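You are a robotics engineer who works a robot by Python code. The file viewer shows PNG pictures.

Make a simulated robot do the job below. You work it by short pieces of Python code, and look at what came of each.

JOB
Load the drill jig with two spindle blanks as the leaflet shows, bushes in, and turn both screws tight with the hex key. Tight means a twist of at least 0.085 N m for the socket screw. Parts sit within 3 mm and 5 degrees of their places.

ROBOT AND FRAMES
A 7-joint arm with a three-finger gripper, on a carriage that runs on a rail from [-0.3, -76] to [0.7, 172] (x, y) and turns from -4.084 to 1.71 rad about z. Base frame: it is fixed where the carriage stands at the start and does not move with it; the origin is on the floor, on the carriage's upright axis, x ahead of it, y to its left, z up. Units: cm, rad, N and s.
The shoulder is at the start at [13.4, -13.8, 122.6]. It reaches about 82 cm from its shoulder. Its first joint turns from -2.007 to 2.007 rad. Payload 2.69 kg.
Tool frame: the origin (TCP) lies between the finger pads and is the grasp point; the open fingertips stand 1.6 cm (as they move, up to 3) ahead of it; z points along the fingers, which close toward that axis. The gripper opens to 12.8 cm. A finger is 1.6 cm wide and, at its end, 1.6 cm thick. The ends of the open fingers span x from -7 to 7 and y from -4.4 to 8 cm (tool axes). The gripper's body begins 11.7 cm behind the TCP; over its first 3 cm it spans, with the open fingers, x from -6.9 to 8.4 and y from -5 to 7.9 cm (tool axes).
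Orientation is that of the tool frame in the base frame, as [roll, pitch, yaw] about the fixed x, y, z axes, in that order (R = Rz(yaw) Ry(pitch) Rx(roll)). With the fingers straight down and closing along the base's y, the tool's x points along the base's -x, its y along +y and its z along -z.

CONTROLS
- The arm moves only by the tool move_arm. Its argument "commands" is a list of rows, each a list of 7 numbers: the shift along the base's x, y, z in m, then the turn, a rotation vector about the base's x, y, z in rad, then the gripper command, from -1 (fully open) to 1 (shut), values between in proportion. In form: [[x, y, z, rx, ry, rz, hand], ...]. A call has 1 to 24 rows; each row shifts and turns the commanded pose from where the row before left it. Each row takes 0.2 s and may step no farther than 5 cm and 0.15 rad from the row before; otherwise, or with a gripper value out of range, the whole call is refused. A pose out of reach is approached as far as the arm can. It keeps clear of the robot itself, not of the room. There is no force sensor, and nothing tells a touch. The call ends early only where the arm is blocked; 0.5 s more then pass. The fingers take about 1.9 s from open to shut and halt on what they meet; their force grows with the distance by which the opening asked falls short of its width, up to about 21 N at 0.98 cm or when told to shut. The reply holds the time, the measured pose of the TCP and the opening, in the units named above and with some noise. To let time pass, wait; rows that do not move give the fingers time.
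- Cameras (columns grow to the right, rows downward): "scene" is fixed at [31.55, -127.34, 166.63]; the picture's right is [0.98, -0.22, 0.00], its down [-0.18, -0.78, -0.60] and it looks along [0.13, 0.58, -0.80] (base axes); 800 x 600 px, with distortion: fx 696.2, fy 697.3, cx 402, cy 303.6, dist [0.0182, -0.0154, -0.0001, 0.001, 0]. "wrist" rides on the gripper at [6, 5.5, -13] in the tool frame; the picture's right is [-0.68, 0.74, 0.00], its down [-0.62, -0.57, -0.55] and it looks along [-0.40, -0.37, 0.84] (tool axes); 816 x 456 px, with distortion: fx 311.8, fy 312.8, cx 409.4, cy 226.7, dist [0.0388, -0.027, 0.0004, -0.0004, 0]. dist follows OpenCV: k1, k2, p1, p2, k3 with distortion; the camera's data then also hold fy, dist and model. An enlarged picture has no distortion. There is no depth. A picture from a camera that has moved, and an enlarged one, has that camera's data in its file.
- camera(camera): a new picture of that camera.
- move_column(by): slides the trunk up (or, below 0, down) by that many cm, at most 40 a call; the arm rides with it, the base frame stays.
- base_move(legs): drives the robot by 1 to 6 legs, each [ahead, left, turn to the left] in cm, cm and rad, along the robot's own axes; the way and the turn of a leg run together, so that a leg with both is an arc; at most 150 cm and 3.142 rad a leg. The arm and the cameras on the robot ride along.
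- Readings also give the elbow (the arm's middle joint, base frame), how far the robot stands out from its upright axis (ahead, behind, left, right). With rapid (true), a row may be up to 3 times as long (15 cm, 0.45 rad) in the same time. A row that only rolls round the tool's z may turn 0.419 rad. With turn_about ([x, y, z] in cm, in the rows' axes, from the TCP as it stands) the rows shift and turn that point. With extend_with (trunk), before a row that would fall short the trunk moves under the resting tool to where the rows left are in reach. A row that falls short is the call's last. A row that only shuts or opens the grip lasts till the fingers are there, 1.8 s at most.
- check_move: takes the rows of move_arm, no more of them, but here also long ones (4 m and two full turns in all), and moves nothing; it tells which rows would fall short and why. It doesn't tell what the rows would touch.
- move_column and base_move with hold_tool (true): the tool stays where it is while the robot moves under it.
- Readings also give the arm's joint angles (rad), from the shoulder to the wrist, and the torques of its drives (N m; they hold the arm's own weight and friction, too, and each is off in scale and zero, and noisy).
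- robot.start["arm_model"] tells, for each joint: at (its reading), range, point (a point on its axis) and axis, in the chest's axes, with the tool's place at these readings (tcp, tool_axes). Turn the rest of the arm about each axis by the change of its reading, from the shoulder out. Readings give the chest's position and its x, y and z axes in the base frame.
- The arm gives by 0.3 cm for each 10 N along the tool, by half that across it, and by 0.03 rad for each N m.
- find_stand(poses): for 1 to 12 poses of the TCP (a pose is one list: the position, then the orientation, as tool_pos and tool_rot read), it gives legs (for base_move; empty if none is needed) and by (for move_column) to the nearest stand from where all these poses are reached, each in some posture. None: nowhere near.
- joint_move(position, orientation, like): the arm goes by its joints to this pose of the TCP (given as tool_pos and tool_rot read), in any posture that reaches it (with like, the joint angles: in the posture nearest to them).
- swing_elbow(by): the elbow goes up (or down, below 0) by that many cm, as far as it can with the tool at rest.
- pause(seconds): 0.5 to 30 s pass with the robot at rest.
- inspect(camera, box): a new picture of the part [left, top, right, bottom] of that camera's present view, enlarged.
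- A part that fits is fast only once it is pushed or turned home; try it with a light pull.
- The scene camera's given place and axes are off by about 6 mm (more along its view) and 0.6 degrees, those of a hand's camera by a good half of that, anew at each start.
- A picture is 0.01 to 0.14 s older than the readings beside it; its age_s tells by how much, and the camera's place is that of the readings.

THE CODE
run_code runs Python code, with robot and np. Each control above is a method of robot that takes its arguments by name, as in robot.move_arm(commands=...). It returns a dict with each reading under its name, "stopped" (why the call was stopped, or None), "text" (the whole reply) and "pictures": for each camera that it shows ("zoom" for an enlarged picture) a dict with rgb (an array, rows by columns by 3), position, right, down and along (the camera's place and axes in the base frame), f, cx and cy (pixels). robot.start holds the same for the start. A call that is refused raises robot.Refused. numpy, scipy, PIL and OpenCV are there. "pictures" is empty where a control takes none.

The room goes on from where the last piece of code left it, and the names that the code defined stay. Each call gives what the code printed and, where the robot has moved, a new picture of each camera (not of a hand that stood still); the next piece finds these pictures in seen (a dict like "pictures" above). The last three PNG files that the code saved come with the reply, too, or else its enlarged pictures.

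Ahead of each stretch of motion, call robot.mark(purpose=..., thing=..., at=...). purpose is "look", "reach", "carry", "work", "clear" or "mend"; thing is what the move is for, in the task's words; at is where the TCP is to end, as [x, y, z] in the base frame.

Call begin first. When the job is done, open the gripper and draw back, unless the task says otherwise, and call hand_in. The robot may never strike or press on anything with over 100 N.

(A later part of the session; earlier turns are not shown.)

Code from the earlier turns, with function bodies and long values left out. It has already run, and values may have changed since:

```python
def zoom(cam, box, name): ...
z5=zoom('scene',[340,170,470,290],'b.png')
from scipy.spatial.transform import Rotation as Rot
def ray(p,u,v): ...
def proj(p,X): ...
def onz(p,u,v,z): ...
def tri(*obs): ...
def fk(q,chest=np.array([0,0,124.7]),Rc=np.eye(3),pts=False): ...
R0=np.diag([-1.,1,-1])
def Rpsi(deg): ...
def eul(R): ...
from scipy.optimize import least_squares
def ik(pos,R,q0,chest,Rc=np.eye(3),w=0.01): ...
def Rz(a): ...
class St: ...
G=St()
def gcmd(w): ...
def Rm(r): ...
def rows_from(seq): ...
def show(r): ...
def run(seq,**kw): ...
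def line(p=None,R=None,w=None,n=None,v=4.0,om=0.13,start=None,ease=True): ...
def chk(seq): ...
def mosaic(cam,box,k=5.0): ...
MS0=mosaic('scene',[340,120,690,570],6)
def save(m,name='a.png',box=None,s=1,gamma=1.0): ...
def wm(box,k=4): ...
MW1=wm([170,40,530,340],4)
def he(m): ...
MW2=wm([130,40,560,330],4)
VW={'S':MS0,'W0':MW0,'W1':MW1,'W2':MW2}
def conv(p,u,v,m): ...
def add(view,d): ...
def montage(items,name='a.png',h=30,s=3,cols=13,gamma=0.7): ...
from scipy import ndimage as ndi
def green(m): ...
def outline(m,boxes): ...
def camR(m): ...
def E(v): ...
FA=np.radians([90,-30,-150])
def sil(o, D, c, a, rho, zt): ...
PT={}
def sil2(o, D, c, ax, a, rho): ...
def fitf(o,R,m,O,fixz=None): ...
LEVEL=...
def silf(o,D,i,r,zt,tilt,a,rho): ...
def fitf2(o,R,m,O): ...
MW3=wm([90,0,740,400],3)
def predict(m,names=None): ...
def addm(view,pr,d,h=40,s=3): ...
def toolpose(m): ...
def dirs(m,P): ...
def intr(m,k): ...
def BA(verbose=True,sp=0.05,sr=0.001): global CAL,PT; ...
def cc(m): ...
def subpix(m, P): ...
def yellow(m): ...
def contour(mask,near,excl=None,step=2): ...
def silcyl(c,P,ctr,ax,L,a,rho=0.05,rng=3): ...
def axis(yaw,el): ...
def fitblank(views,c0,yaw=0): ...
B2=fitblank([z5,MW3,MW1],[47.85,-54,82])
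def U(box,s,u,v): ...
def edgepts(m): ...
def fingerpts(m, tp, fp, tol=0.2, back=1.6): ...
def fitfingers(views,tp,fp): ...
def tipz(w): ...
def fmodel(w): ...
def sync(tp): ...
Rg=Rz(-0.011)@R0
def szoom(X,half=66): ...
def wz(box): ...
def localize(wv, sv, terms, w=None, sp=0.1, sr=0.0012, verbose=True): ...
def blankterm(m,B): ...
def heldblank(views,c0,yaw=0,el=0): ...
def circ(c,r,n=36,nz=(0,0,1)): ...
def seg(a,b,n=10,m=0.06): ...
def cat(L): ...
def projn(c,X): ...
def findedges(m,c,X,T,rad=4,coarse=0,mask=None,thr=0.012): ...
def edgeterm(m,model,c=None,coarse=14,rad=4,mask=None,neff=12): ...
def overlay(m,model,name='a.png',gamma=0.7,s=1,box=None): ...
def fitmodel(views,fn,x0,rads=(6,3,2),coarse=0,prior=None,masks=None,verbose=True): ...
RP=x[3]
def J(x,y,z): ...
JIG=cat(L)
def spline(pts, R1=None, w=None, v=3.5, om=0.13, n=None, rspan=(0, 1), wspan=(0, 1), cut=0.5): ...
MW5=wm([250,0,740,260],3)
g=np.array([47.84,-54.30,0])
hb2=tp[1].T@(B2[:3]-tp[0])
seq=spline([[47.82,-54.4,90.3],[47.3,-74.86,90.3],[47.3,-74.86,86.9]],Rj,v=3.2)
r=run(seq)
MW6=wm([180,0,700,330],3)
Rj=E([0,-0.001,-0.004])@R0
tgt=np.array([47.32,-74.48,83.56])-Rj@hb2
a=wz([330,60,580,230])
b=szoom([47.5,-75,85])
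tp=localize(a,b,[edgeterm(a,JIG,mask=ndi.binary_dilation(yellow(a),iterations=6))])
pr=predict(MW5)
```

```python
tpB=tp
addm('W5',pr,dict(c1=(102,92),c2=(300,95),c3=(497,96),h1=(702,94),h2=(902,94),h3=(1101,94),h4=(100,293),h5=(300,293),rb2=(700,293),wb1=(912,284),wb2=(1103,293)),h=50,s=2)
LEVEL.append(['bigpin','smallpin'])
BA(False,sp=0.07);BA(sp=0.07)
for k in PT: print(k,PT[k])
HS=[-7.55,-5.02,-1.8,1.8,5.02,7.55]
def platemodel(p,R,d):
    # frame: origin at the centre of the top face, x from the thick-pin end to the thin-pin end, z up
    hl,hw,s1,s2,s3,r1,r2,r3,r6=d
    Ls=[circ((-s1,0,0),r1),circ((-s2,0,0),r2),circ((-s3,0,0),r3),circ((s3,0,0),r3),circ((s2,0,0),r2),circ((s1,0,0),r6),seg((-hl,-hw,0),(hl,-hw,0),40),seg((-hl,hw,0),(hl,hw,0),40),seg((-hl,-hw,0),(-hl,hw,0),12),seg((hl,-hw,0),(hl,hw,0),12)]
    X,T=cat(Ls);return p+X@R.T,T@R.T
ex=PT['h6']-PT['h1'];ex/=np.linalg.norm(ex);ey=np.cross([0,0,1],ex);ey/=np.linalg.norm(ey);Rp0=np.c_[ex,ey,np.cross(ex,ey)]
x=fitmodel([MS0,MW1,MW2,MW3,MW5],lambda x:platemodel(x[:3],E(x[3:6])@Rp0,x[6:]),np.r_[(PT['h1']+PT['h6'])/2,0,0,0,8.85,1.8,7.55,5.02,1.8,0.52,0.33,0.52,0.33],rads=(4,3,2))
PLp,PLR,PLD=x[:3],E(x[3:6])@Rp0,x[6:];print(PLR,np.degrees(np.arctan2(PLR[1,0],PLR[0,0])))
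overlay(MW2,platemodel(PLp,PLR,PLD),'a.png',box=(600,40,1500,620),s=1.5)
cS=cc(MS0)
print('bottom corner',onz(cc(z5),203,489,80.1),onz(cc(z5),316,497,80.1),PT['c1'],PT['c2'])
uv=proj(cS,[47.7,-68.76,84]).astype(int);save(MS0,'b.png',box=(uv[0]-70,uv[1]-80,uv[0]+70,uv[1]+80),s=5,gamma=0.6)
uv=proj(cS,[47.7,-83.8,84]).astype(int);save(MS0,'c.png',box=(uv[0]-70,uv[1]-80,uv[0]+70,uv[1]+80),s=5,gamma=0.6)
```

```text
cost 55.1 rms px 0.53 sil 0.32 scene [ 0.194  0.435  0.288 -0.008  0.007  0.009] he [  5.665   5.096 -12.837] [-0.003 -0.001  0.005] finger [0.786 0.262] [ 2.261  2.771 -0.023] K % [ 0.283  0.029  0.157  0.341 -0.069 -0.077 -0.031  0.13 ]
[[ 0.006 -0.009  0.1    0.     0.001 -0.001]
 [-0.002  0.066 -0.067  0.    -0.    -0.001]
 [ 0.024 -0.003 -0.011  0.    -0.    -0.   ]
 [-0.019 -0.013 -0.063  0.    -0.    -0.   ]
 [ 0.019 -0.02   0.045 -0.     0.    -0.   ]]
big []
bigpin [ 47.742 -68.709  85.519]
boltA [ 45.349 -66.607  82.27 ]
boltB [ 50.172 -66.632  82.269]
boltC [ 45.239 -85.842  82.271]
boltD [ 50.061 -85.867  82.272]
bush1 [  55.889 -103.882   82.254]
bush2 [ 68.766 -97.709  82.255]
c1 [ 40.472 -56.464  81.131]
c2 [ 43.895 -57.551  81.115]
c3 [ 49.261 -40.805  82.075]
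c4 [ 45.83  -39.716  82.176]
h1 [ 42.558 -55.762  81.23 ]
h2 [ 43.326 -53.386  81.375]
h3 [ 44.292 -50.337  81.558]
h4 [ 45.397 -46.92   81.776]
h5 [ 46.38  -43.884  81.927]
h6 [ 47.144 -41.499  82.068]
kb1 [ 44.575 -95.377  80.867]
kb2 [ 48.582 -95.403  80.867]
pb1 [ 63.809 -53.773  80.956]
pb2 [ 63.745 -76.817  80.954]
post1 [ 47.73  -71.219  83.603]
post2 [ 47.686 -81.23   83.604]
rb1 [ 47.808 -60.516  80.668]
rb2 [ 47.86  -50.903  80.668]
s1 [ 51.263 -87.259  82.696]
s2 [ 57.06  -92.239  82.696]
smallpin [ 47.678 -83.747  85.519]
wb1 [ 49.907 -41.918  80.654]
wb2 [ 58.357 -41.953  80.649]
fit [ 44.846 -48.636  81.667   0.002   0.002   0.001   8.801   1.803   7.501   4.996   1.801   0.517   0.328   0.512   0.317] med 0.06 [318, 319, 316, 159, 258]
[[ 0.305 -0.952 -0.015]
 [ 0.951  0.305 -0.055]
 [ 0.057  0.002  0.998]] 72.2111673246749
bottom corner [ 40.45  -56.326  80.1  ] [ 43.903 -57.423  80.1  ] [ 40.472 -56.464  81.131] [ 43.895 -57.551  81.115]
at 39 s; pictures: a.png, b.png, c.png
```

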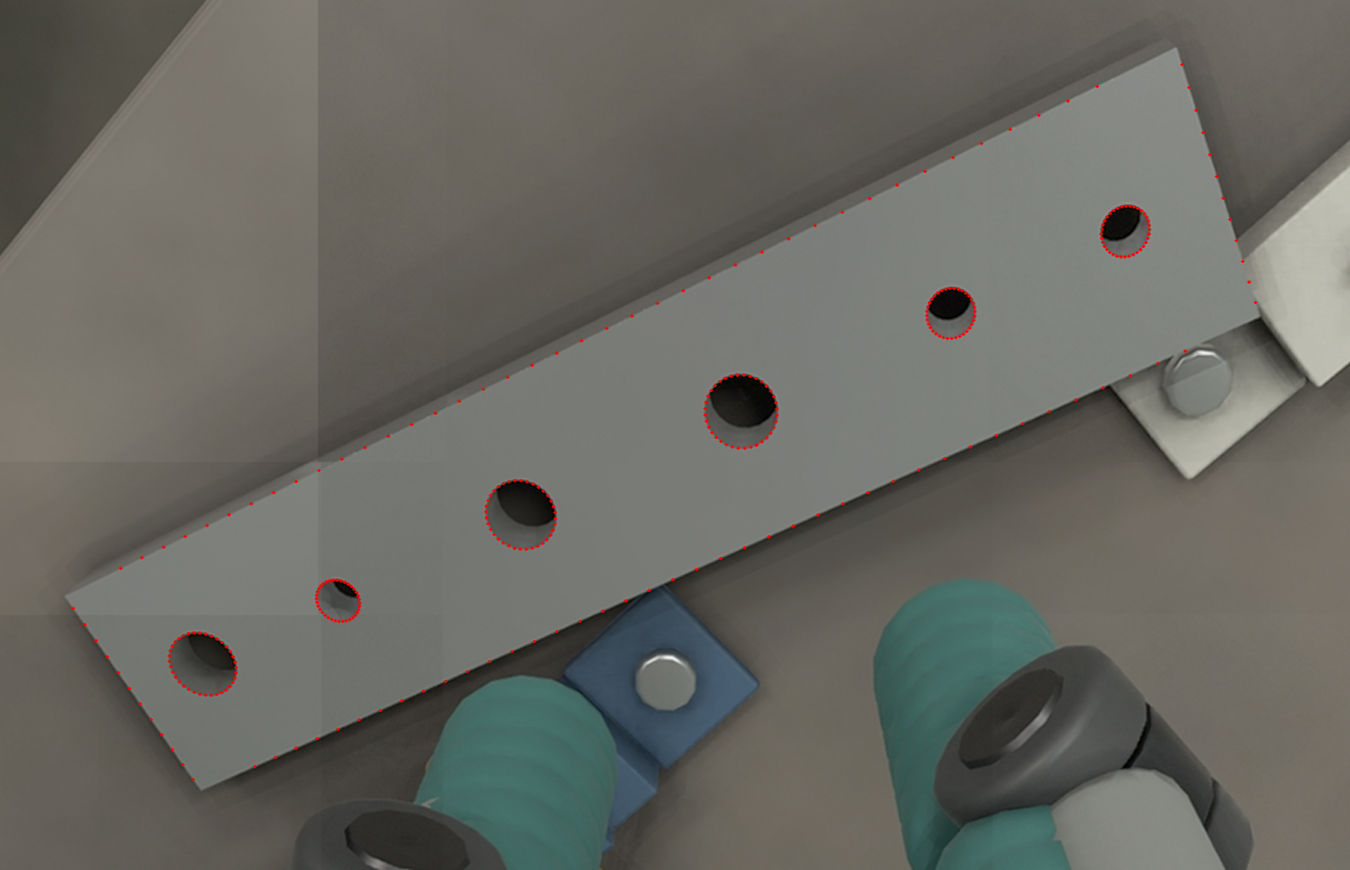

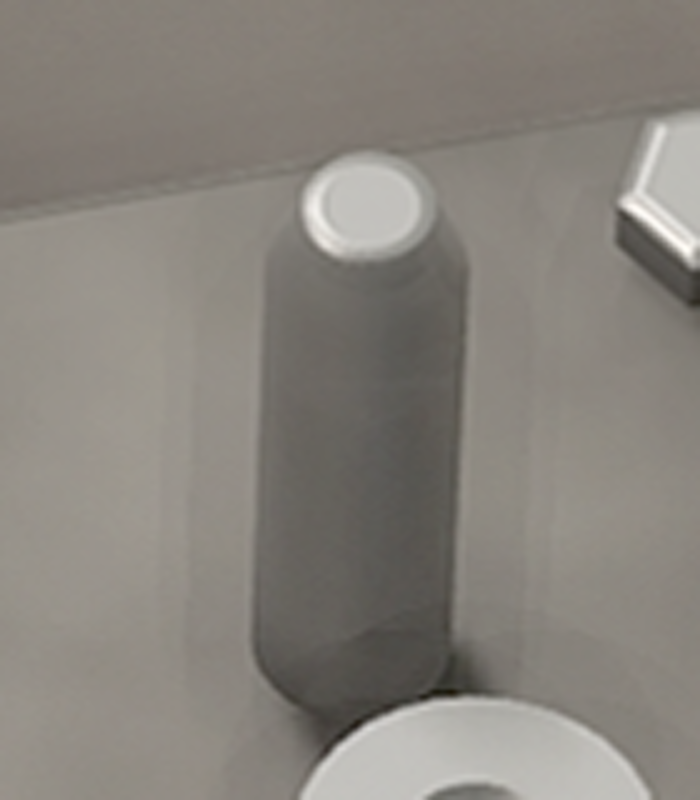

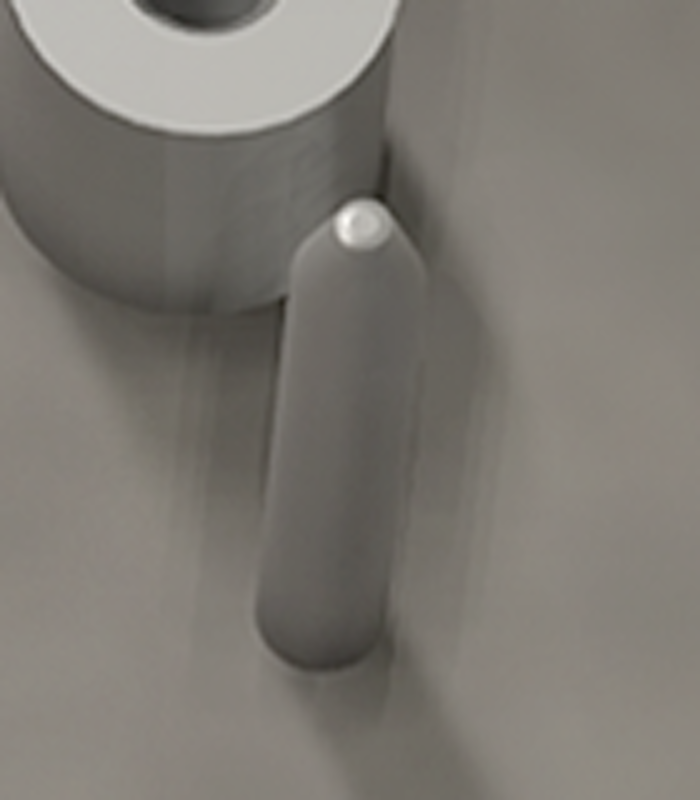

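```python
JO=(PT['post1']+PT['post2'])/2*[1,1,0];d=PT['bigpin']-PT['smallpin']+PT['post1']-PT['post2'];JR=Rz(np.arctan2(d[1],d[0])-np.pi/2);print(JO,np.arctan2(d[1],d[0])-np.pi/2)
ZP=PT['post1'][2]
L=[circ(PT['post1'],RP),circ(PT['post2'],RP)]
for yc in (1.805,-1.805):
    L+=[seg(J(-1.09,yc+1.08,ZP-0.33),J(1.56,yc+1.08,ZP-0.33)),seg(J(-1.09,yc-1.08,ZP-0.33),J(1.56,yc-1.08,ZP-0.33)),seg(J(2.28,yc-1.08,ZP-0.18),J(2.28,yc+1.08,ZP-0.18))]
JIG=cat(L)
n=PLR[:,2];tl=np.cross([0,0,1],n);Rpg=E(tl/np.linalg.norm(tl)*np.arccos(n[2]))@Rpsi(12.2)
dC=Rpg@np.array([np.cos(FA[2]),np.sin(FA[2]),0]);print(dC,PLR[:,1])
ppg=PLp+0.867*dC+n*(2.80-0.80);print(ppg)
robot.mark(purpose='reach',thing='bush plate',at=[float(v) for v in ppg])
sync(tpB);hov=ppg+n*1.8
r=run(spline([[47.35,-74.8,90.4],ppg+n*6.8,hov],Rpg,w=6.5,v=4.2,rspan=(0.1,0.85),wspan=(0.12,0.8)))
MW7=wm([180,0,700,330],3);b=szoom(ppg,80);PM=platemodel(PLp,PLR,PLD)
tp=localize(MW7,b,[edgeterm(MW7,PM)]);fitfingers([MW7],tp,fmodel(6.5));print(fmodel(6.5))
j=szoom([47.7,-76.3,83]);c=cc(j)
for yc in (1.805,-1.805):
    c0=J(-0.4,yc,ZP-0.41);P=contour(yellow(j),proj(c,c0));s=least_squares(lambda x:silcyl(c,P,np.array([x[0],x[1],c0[2]]),axis(-0.005,0),3.8,0.35),c0[:2],loss='cauchy',f_scale=0.02);print(s.x,c0,np.median(np.abs(s.fun)))
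overlay(MW7,PM,'a.png');save(b,'b.png');save(j,'c.png',gamma=0.7)
```

```text
[ 47.708 -76.225   0.   ] -0.004281142132420035
[ 0.952 -0.306 -0.002] [-0.952  0.305  0.002]
[ 45.641 -49.011  83.662]
t 42.5 pos [ 45.62 -49.08  85.62] cmd [ 45.614 -49.11   85.459] drot [ 0.003 -0.005 -0.004] w 6.55 stopped None
  q [-0.611  0.068  0.646  2.169  0.058  0.325  0.119] tau [  0.01  -1.1  -12.69  -1.43   0.4    0.04   0.  ] elbow [35.96, -56.22, 134.48] chest [-0.38, -75.63, 113.55]
tool [ 45.643 -49.14   85.6  ] rot vs cmd [ 0.003 -0.006 -0.004] cmd [ 45.614 -49.11   85.459] corr [ 0.043  0.079  0.007  0.     0.    -0.   ] cost 10.9
fingers r,ztip,lean [ 4.04   2.712 -0.022] rms 0.005 175
[ 4.04   2.742 -0.025]
[ 47.365 -74.351] [ 47.316 -74.418  83.193] 0.02938718718238427
[ 47.303 -77.969] [ 47.3   -78.028  83.193] 0.03272443215771803
at 42 s; pictures: scene, wrist, a.png, b.png, c.png
```

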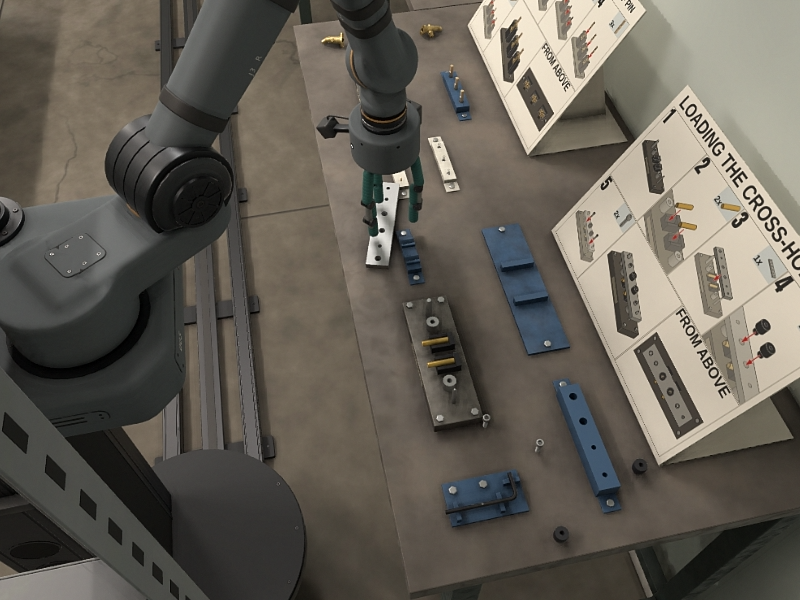

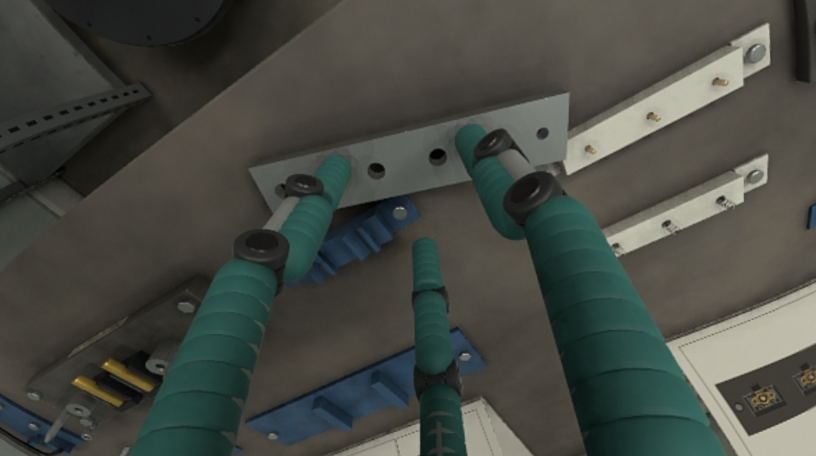

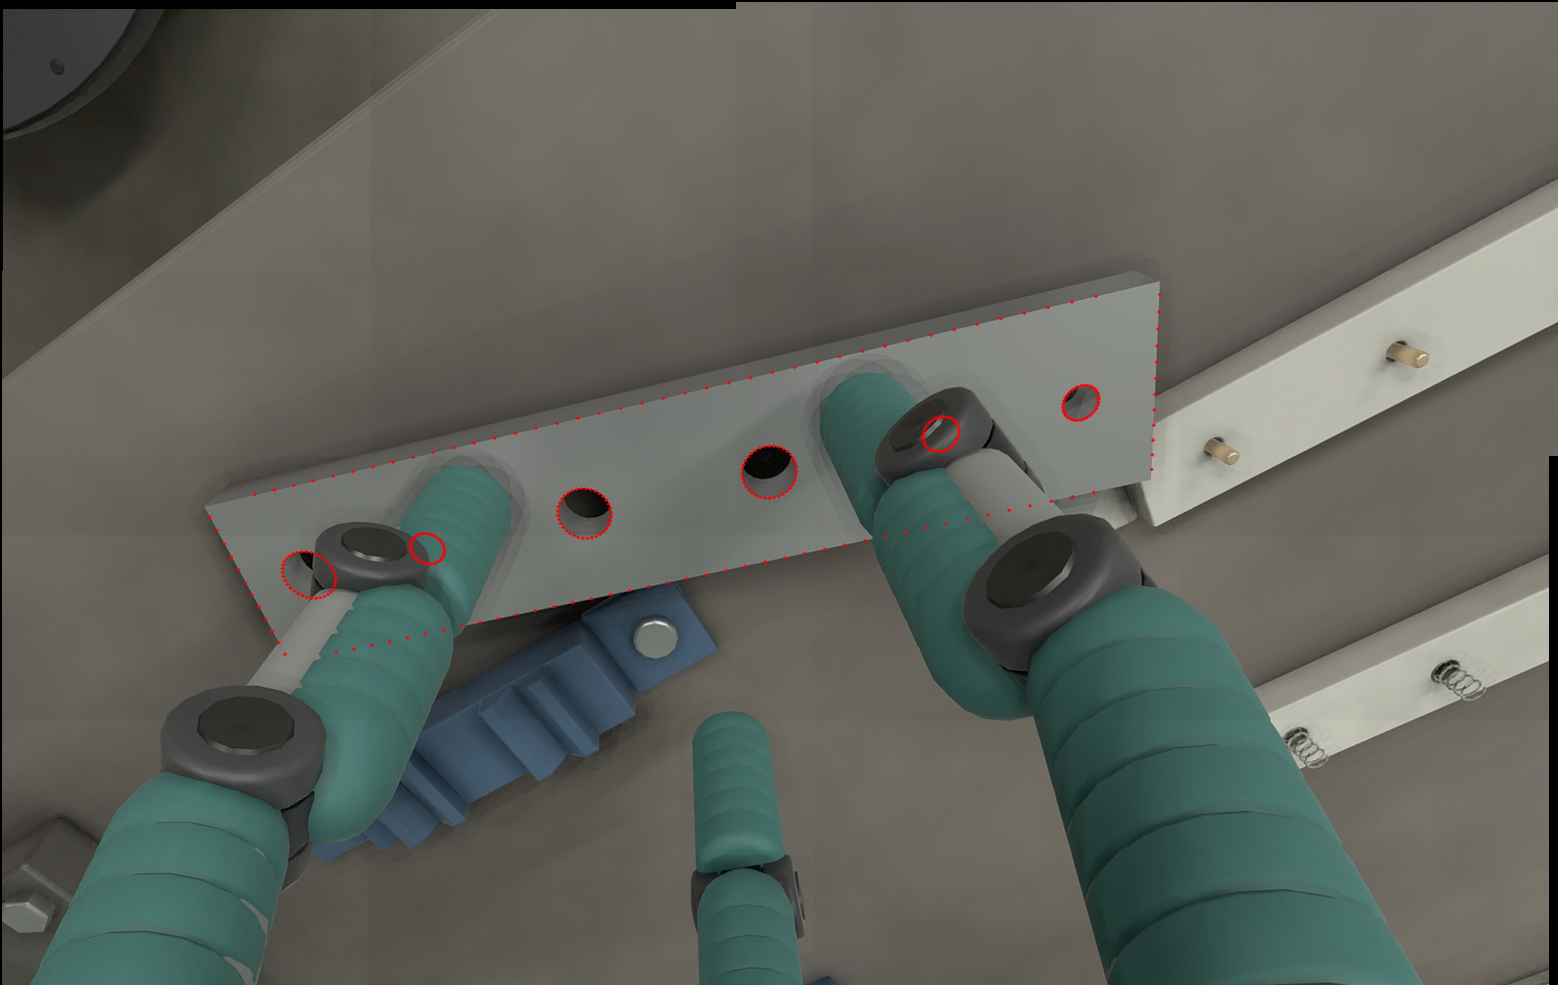

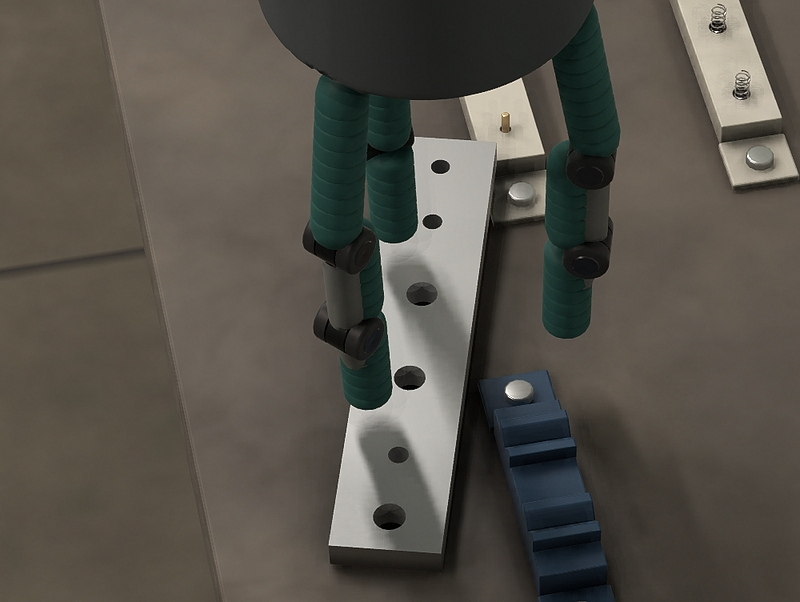

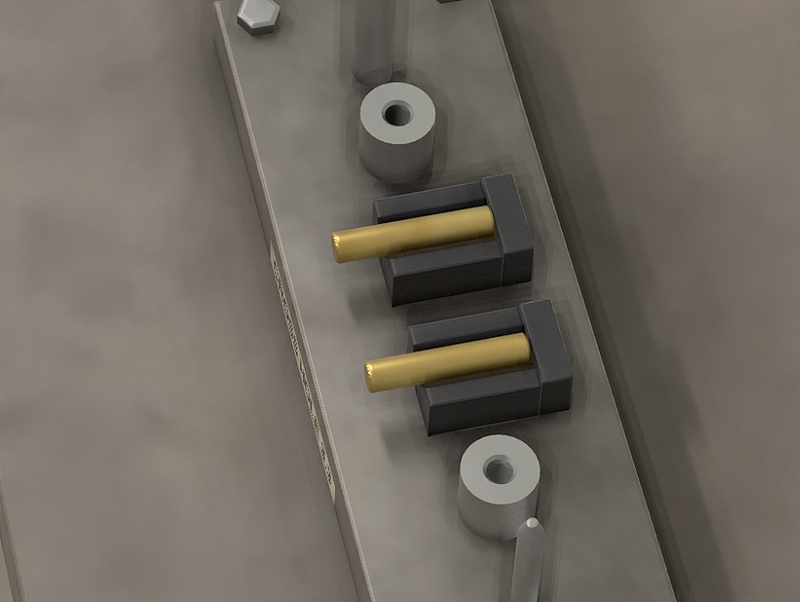

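```python
VW['W7']=MW7;add('W7',dict(h3=(584,513),h4=(769,472),h6=(1081,403),c1=(205,507),c4=(1160,281),c3=(1151,479),rb2=(656,639),boltA=(27,915)))
sync(tp);ppg=PLp+0.867*dC+n*(2.78-0.80)
seq=line(ppg,R=Rpg,n=3)+[(ppg,Rpg,6.5),(ppg,Rpg,5.7),(ppg,Rpg,5.0),(ppg,Rpg,4.0),(ppg,Rpg,4.0)]
r=run(seq)
a=wm([220,60,620,280],2);b=szoom(ppg,80)
tp=localize(a,b,[edgeterm(a,PM)],w=5.3);fitfingers([a],tp,fmodel(5.3))
def heldplate(m,tp,p0,R0_):
    x=fitmodel([m],lambda x:platemodel(x[:3],E(x[3:6])@R0_,PLD),np.r_[p0,0,0,0],rads=(5,3,2),coarse=10)
    p,R=x[:3],E(x[3:6])@R0_;pt,Rt=tp[1].T@(p-tp[0]),tp[1].T@R;print('plate',p,'in tool',pt,'normal in tool',Rt[:,2],'x in tool',Rt[:,0]);return pt,Rt
hp_,hR_=heldplate(a,tp,PLp,PLR)
overlay(a,PM,'a.png');save(b,'b.png')
```

```text
t 44.7 pos [ 45.48 -49.02  84.37] cmd [ 45.641 -49.01   83.642] drot [0.002 0.01  0.003] w 4.16 stopped None
  q [-0.602  0.056  0.693  2.143  0.089  0.319  0.087] tau [-0.19 -0.71 -7.24 -1.76  0.19 -1.02  0.11] elbow [36.87, -56.01, 133.44] chest [-0.45, -75.94, 113.65]
tool [ 45.371 -49.024  84.472] rot vs cmd [0.001 0.011 0.007] cmd [ 45.641 -49.01   83.642] corr [-0.066 -0.008 -0.037 -0.     0.     0.003] cost 17.7
fingers r,ztip,lean [ 2.864  2.798 -0.026] rms 0.008 116
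fit [ 44.855 -48.624  81.658  -0.007  -0.009  -0.004] med 0.01 [225]
plate [ 44.855 -48.624  81.658] in tool [0.463 0.352 2.829] normal in tool [ 0.018  0.012 -1.   ] x in tool [-0.508  0.861  0.002]
at 45 s; pictures: scene, wrist, a.png, b.png
```

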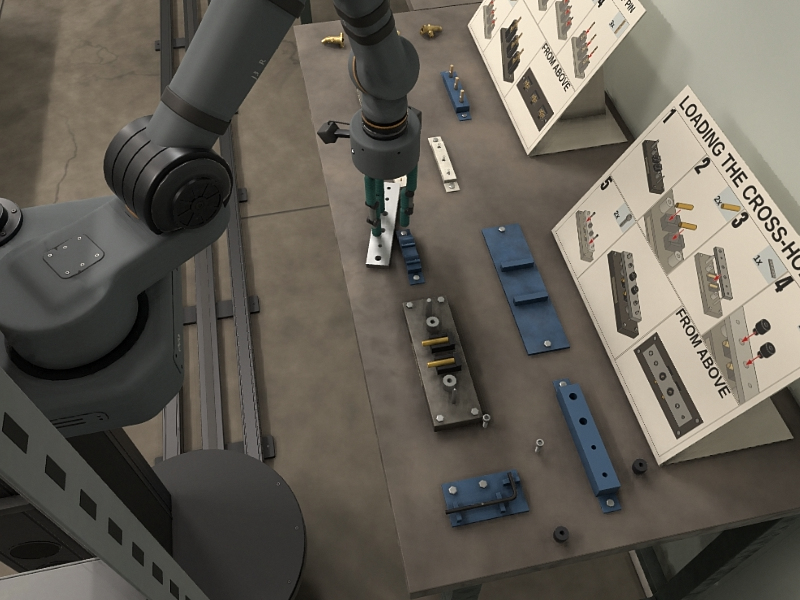

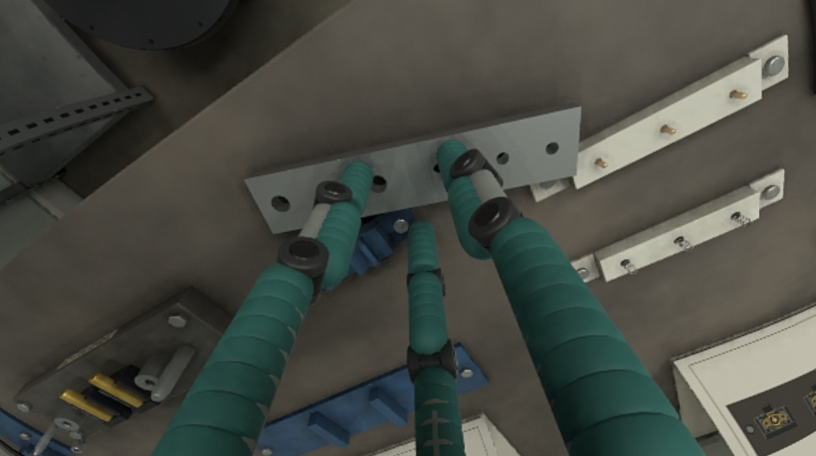

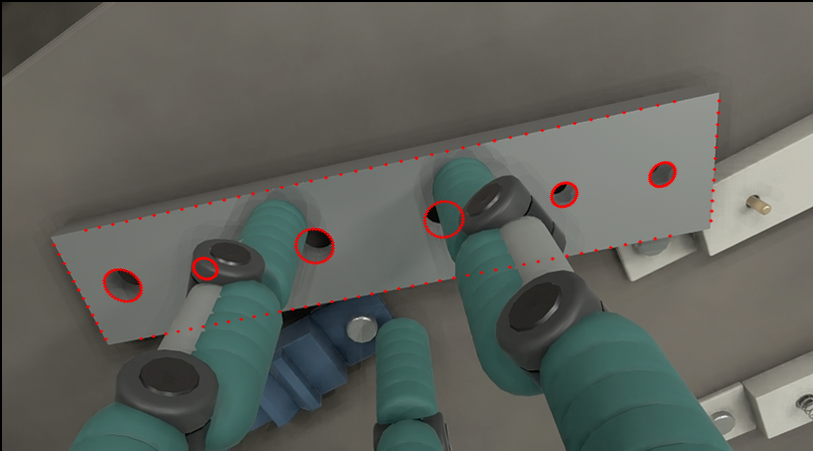

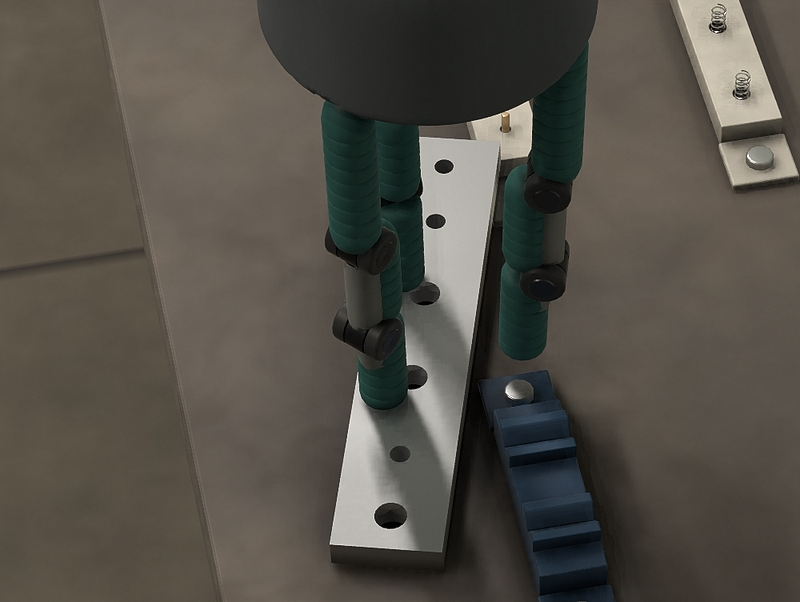

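```python
ppg=PLp-0.867*dC+n*(2.78-0.80)
robot.mark(purpose='mend',thing='bush plate',at=[float(v) for v in ppg])
p1=G.p+n*1.6
seq=line(p1,n=2);seq+=line(ppg+n*1.5,w=6.5,n=3,start=seq[-1])+[(ppg+n*1.5,Rpg,6.5)]
r=run(seq)
a=wm([220,60,620,280],2);b=szoom(ppg,80)
tp=localize(a,b,[edgeterm(a,PM)]);hp_,hR_=heldplate(a,tp,PLp,PLR)
for i in range(3):
    X=tp[0]+tp[1]@np.array([4.04*np.cos(FA[i]),4.04*np.sin(FA[i]),2.74]);print('finger in plate frame',PLR.T@(X-PLp))
overlay(a,PM,'a.png');save(b,'b.png')
```

```text
t 46.2 pos [ 43.98 -48.53  85.1 ] cmd [ 43.968 -48.562  85.143] drot [-0.001  0.003  0.005] w 6.48 stopped None
  q [-0.632  0.054  0.646  2.208  0.086  0.29   0.133] tau [  0.06  -0.97 -12.05  -2.08   0.38   0.23  -0.01] elbow [35.19, -55.76, 134.93] chest [-0.28, -75.72, 113.74]
tool [ 43.951 -48.449  85.128] rot vs cmd [0.    0.003 0.008] cmd [ 43.968 -48.562  85.143] corr [ 0.05   0.016 -0.087 -0.001  0.001  0.001] cost 33.6
fit [ 44.909 -48.629  81.596  -0.003  -0.     -0.006] med 0.02 [165]
plate [ 44.909 -48.629  81.596] in tool [-0.812 -0.566  3.528] normal in tool [ 0.003  0.005 -1.   ] x in tool [-0.511  0.859  0.002]
finger in plate frame [3.584 2.972 0.723]
finger in plate frame [-3.413  2.921  0.727]
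finger in plate frame [ 0.13  -3.113  0.706]
at 46 s; pictures: scene, wrist, a.png, b.png
```

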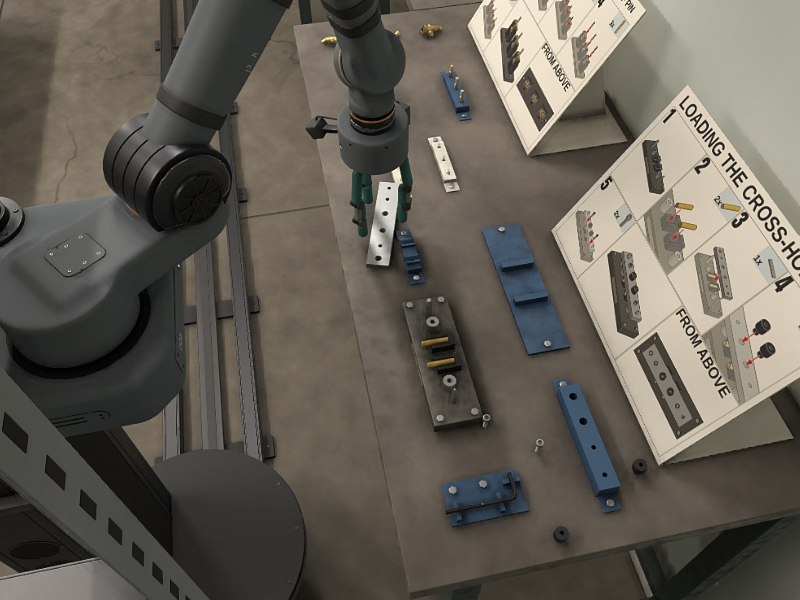

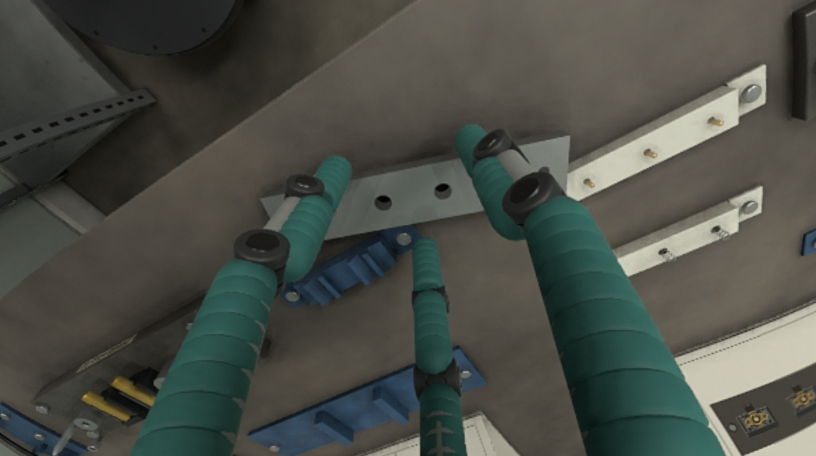

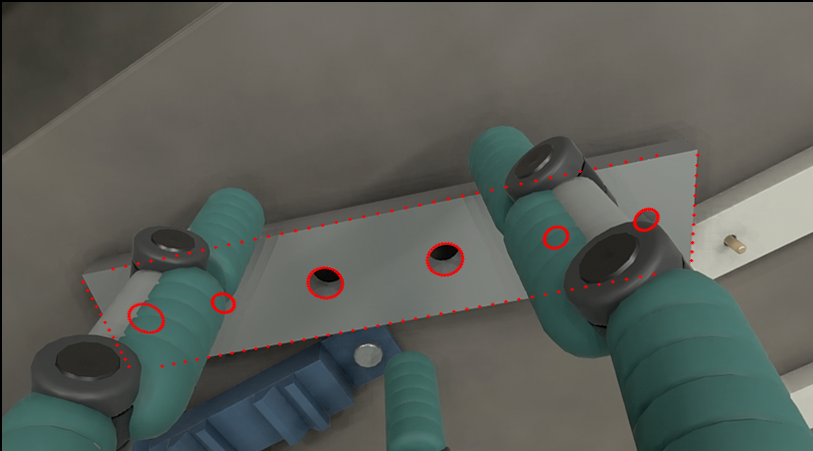

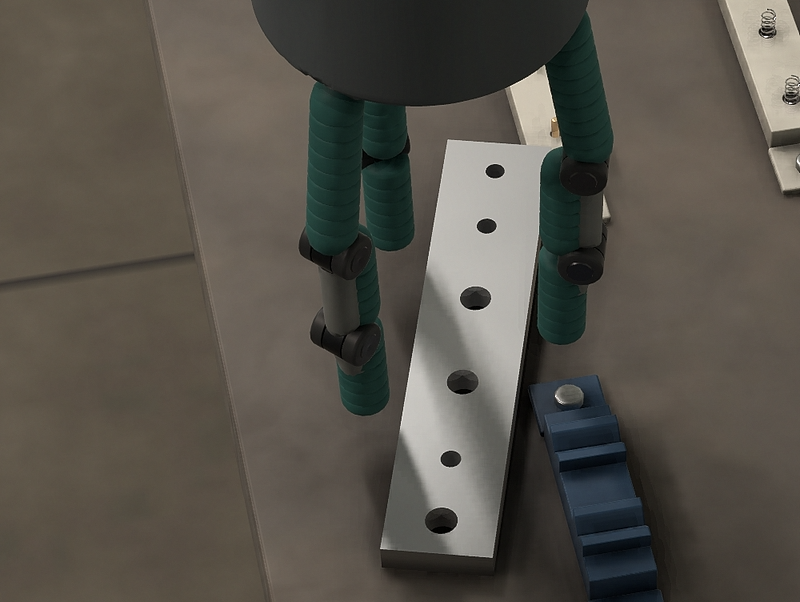

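```python
robot.mark(purpose='reach',thing='bush plate',at=[float(v) for v in ppg])
sync(tp);pl=tp[0]+tp[1]@hp_;Rl=tp[1]@hR_
Rtp=np.array([[-0.5,0.866,0],[0.866,0.5,0],[0,0,-1]]).T;Rtp=Rot.from_matrix(Rtp).as_matrix();print(hR_,Rtp)
Rq=Rl@Rtp.T;pq=pl-Rq@np.array([-0.751,-0.433,1.98]);print(pq,Rot.from_matrix(Rq@G.R.T).as_rotvec())
assert np.linalg.norm(Rot.from_matrix(Rq@G.R.T).as_rotvec())<0.03 and np.linalg.norm(pq-ppg)<0.3
seq=line(pq,R=Rq,n=3)+[(pq,Rq,6.5),(pq,Rq,5.7),(pq,Rq,5.0),(pq,Rq,4.0),(pq,Rq,4.0)]
r=run(seq)
a=wm([220,60,620,280],2);b=szoom(ppg,80)
tp=localize(a,b,[],w=5.3);fitfingers([a],tp,fmodel(5.3));hp_,hR_=heldplate(a,tp,pl,Rl)
overlay(a,platemodel(tp[0]+tp[1]@hp_,tp[1]@hR_,PLD),'a.png');save(b,'b.png')
```

```text
[[-0.511  0.859  0.003]
 [ 0.859  0.511  0.005]
 [ 0.002  0.005 -1.   ]] [[-0.5    0.866  0.   ]
 [ 0.866  0.5    0.   ]
 [ 0.     0.    -1.   ]]
[ 44.054 -48.461  83.574] [-0.004 -0.003 -0.013]
t 48.7 pos [ 44.15 -48.55  83.73] cmd [ 44.054 -48.461  83.574] drot [-0.002  0.006 -0.003] w 5.26 stopped None
  q [-0.635  0.058  0.702  2.192  0.099  0.25   0.152] tau [ -0.63  -0.85 -12.5   -0.77   0.31   0.16   0.13] elbow [36.15, -54.87, 133.47] chest [-0.29, -75.71, 113.74]
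tool [ 44.116 -48.56   83.685] rot vs cmd [-0.003  0.004 -0.003] cmd [ 44.054 -48.461  83.574] corr [ 0.037 -0.042 -0.04  -0.     0.    -0.   ] cost 3.9
fingers r,ztip,lean [ 3.413  2.792 -0.028] rms 0.011 101
fit [ 44.988 -48.745  81.714   0.002  -0.003  -0.003] med 0.03 [195]
plate [ 44.988 -48.745  81.714] in tool [-0.773 -0.447  1.97 ] normal in tool [ 0.008 -0.003 -1.   ] x in tool [-0.5    0.866 -0.007]
at 49 s; pictures: scene, wrist, a.png, b.png
```

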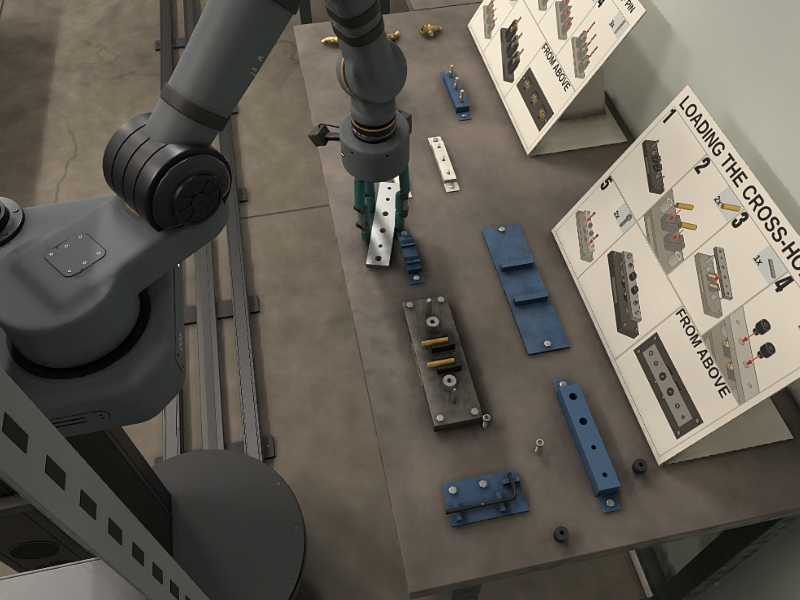

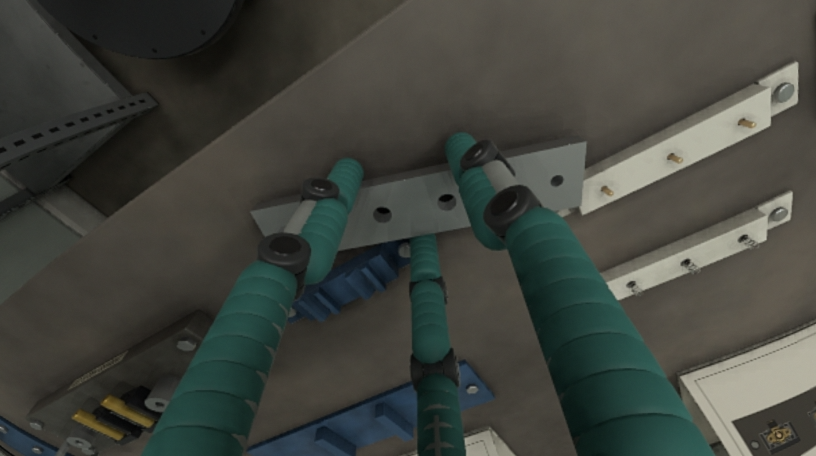

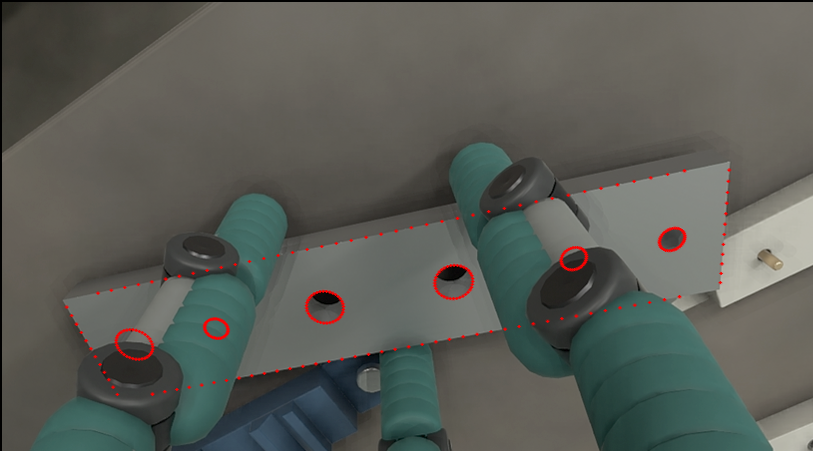

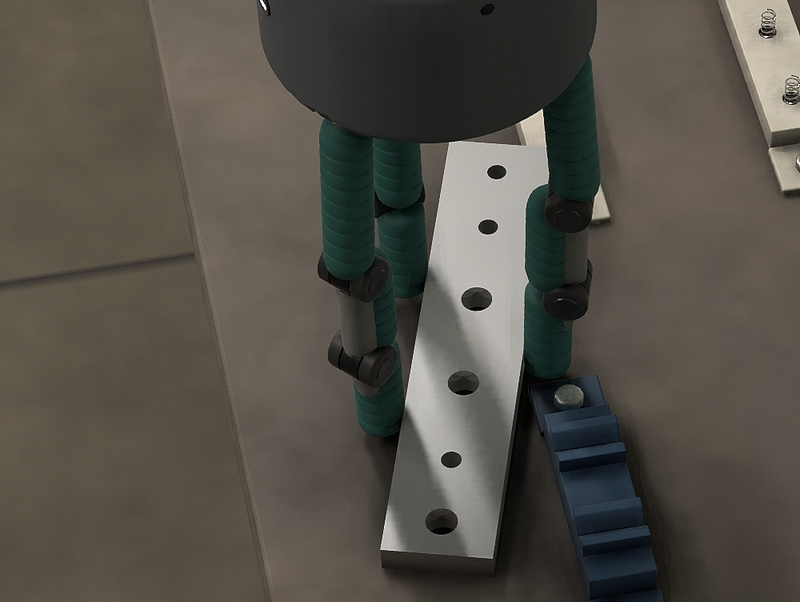

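```python
Rpl=JR@np.array([[0,1,0],[-1,0,0],[0,0,1.]]);print(Rpl[:,0],np.linalg.det(Rpl))
def tool_for(pobj,Robj,h,hR):
    R=Robj@hR.T;return pobj-R@h,R
pt_,Rt_=tool_for(np.array([JO[0],JO[1],87.0]),Rpl,hp_,hR_);print(pt_,Rot.from_matrix(Rt_@G.R.T).as_rotvec())
robot.mark(purpose='carry',thing='bush plate',at=[float(pt_[0]),float(pt_[1]),86.5])
sync(tp)
def withrot(seq,rv,wts):
    f=np.cumsum(wts)/np.sum(wts);print('max step',np.linalg.norm(rv)*np.max(wts)/np.sum(wts));return [(p,E(rv*fi)@G.R,w) for (p,R,w),fi in zip(seq,f)]
seq=spline([G.p+[0,-0.3,7.8],pt_+[0,0,2.5],pt_],n=24)
seq=withrot(seq,Rot.from_matrix(Rt_@G.R.T).as_rotvec(),np.r_[0,0,0.4,0.8,np.ones(18),0.7,0.3])
# lowest point of the plate along the way
for p,R,w in seq[::2]:
    ends=[p+R@(hp_+hR_@np.array([sx*8.8,0,-0.9])) for sx in(-1,1)];print(p,ends[0],ends[1])
print(robot.check_move(commands=rows_from(seq))['text'])
```

```text
[-0.004 -1.     0.   ] 1.0
[ 48.591 -76.243  88.975] [ 0.02   0.085 -2.828]
max step 0.139927019786826
[ 44.116 -48.6    84.722] [ 42.246 -57.079  81.355] [ 47.764 -40.396  82.35 ]
[ 44.123 -48.725  86.911] [ 41.777 -57.086  83.545] [ 48.221 -40.738  84.535]
[ 44.234 -49.494  89.283] [ 39.856 -56.999  85.93 ] [ 50.176 -42.774  86.882]
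[ 44.588 -51.731  91.088] [ 38.283 -57.726  87.767] [ 52.136 -46.906  88.642]
[ 45.125 -55.034  91.482] [ 37.385 -59.047  88.21 ] [ 53.693 -52.474  88.978]
[ 45.723 -58.694  91.481] [ 37.151 -60.406  88.268] [ 54.646 -58.593  88.91 ]
[ 46.34  -62.471  91.48 ] [ 37.605 -61.74   88.335] [ 54.924 -64.83   88.837]
[ 46.938 -66.131  91.478] [ 38.721 -63.009  88.404] [ 54.517 -70.762  88.767]
[ 47.485 -69.475  91.477] [ 40.425 -64.198  88.469] [ 53.469 -76.012  88.703]
[ 47.961 -72.388  91.476] [ 42.61  -65.359  88.527] [ 51.887 -80.315  88.652]
[ 48.366 -74.868  91.452] [ 45.142 -66.627  88.549] [ 49.929 -83.563  88.594]
[ 48.588 -76.229  90.012] [ 47.378 -67.455  87.134] [ 48.041 -85.043  87.139]
every row is in reach
at 49 s; pictures: scene, wrist
```

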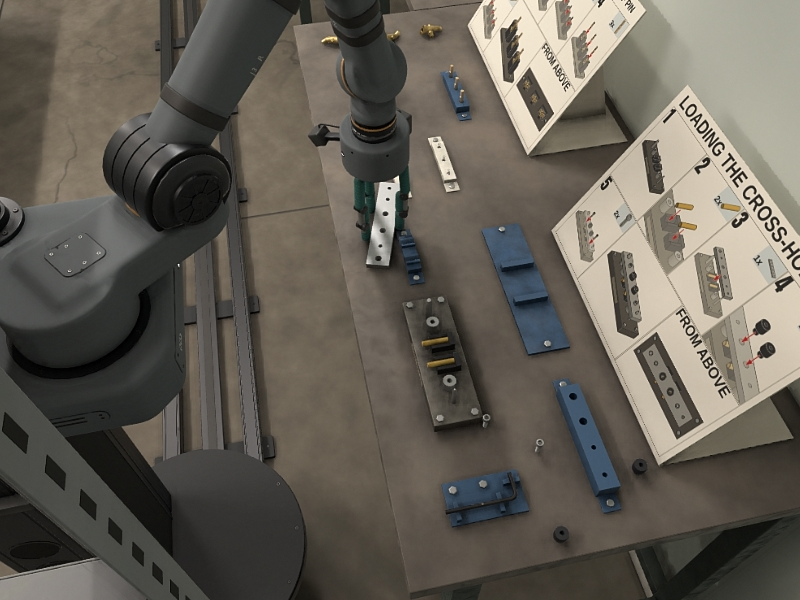

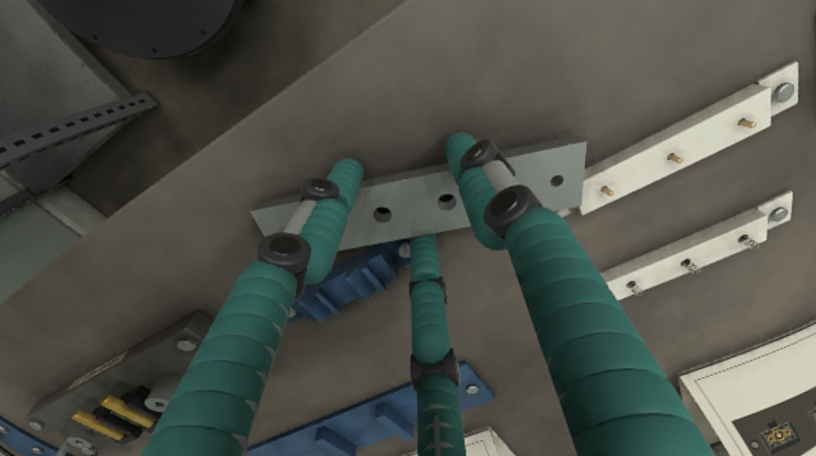

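```python
seq=spline([G.p+[0,-0.3,7.8],pt_+[0,0,2.5],pt_+[0,0,0.2]],n=24)
seq=withrot(seq,Rot.from_matrix(Rt_@G.R.T).as_rotvec(),np.r_[0,0,0.4,0.8,np.ones(18),0.7,0.3])
r=run(seq)
MW8=wm([130,20,700,340],3);b=mosaic('scene',[385,265,505,435],6)
save(MW8,'a.png',gamma=0.7);save(b,'b.png',gamma=0.7)
```

```text
max step 0.139927019786826
t 54.0 pos [ 48.56 -76.02  89.13] cmd [ 48.591 -76.243  89.175] drot [-0.001  0.001 -0.001] w 5.26 stopped None
  q [-0.59   0.895  0.539  2.154 -0.117  0.517  2.173] tau [ -0.88  -1.04 -13.56  -2.66   0.39   0.1    0.07] elbow [35.78, -72.2, 136.71] chest [-0.16, -75.67, 113.72]
at 54 s; pictures: scene, wrist, a.png, b.png
```

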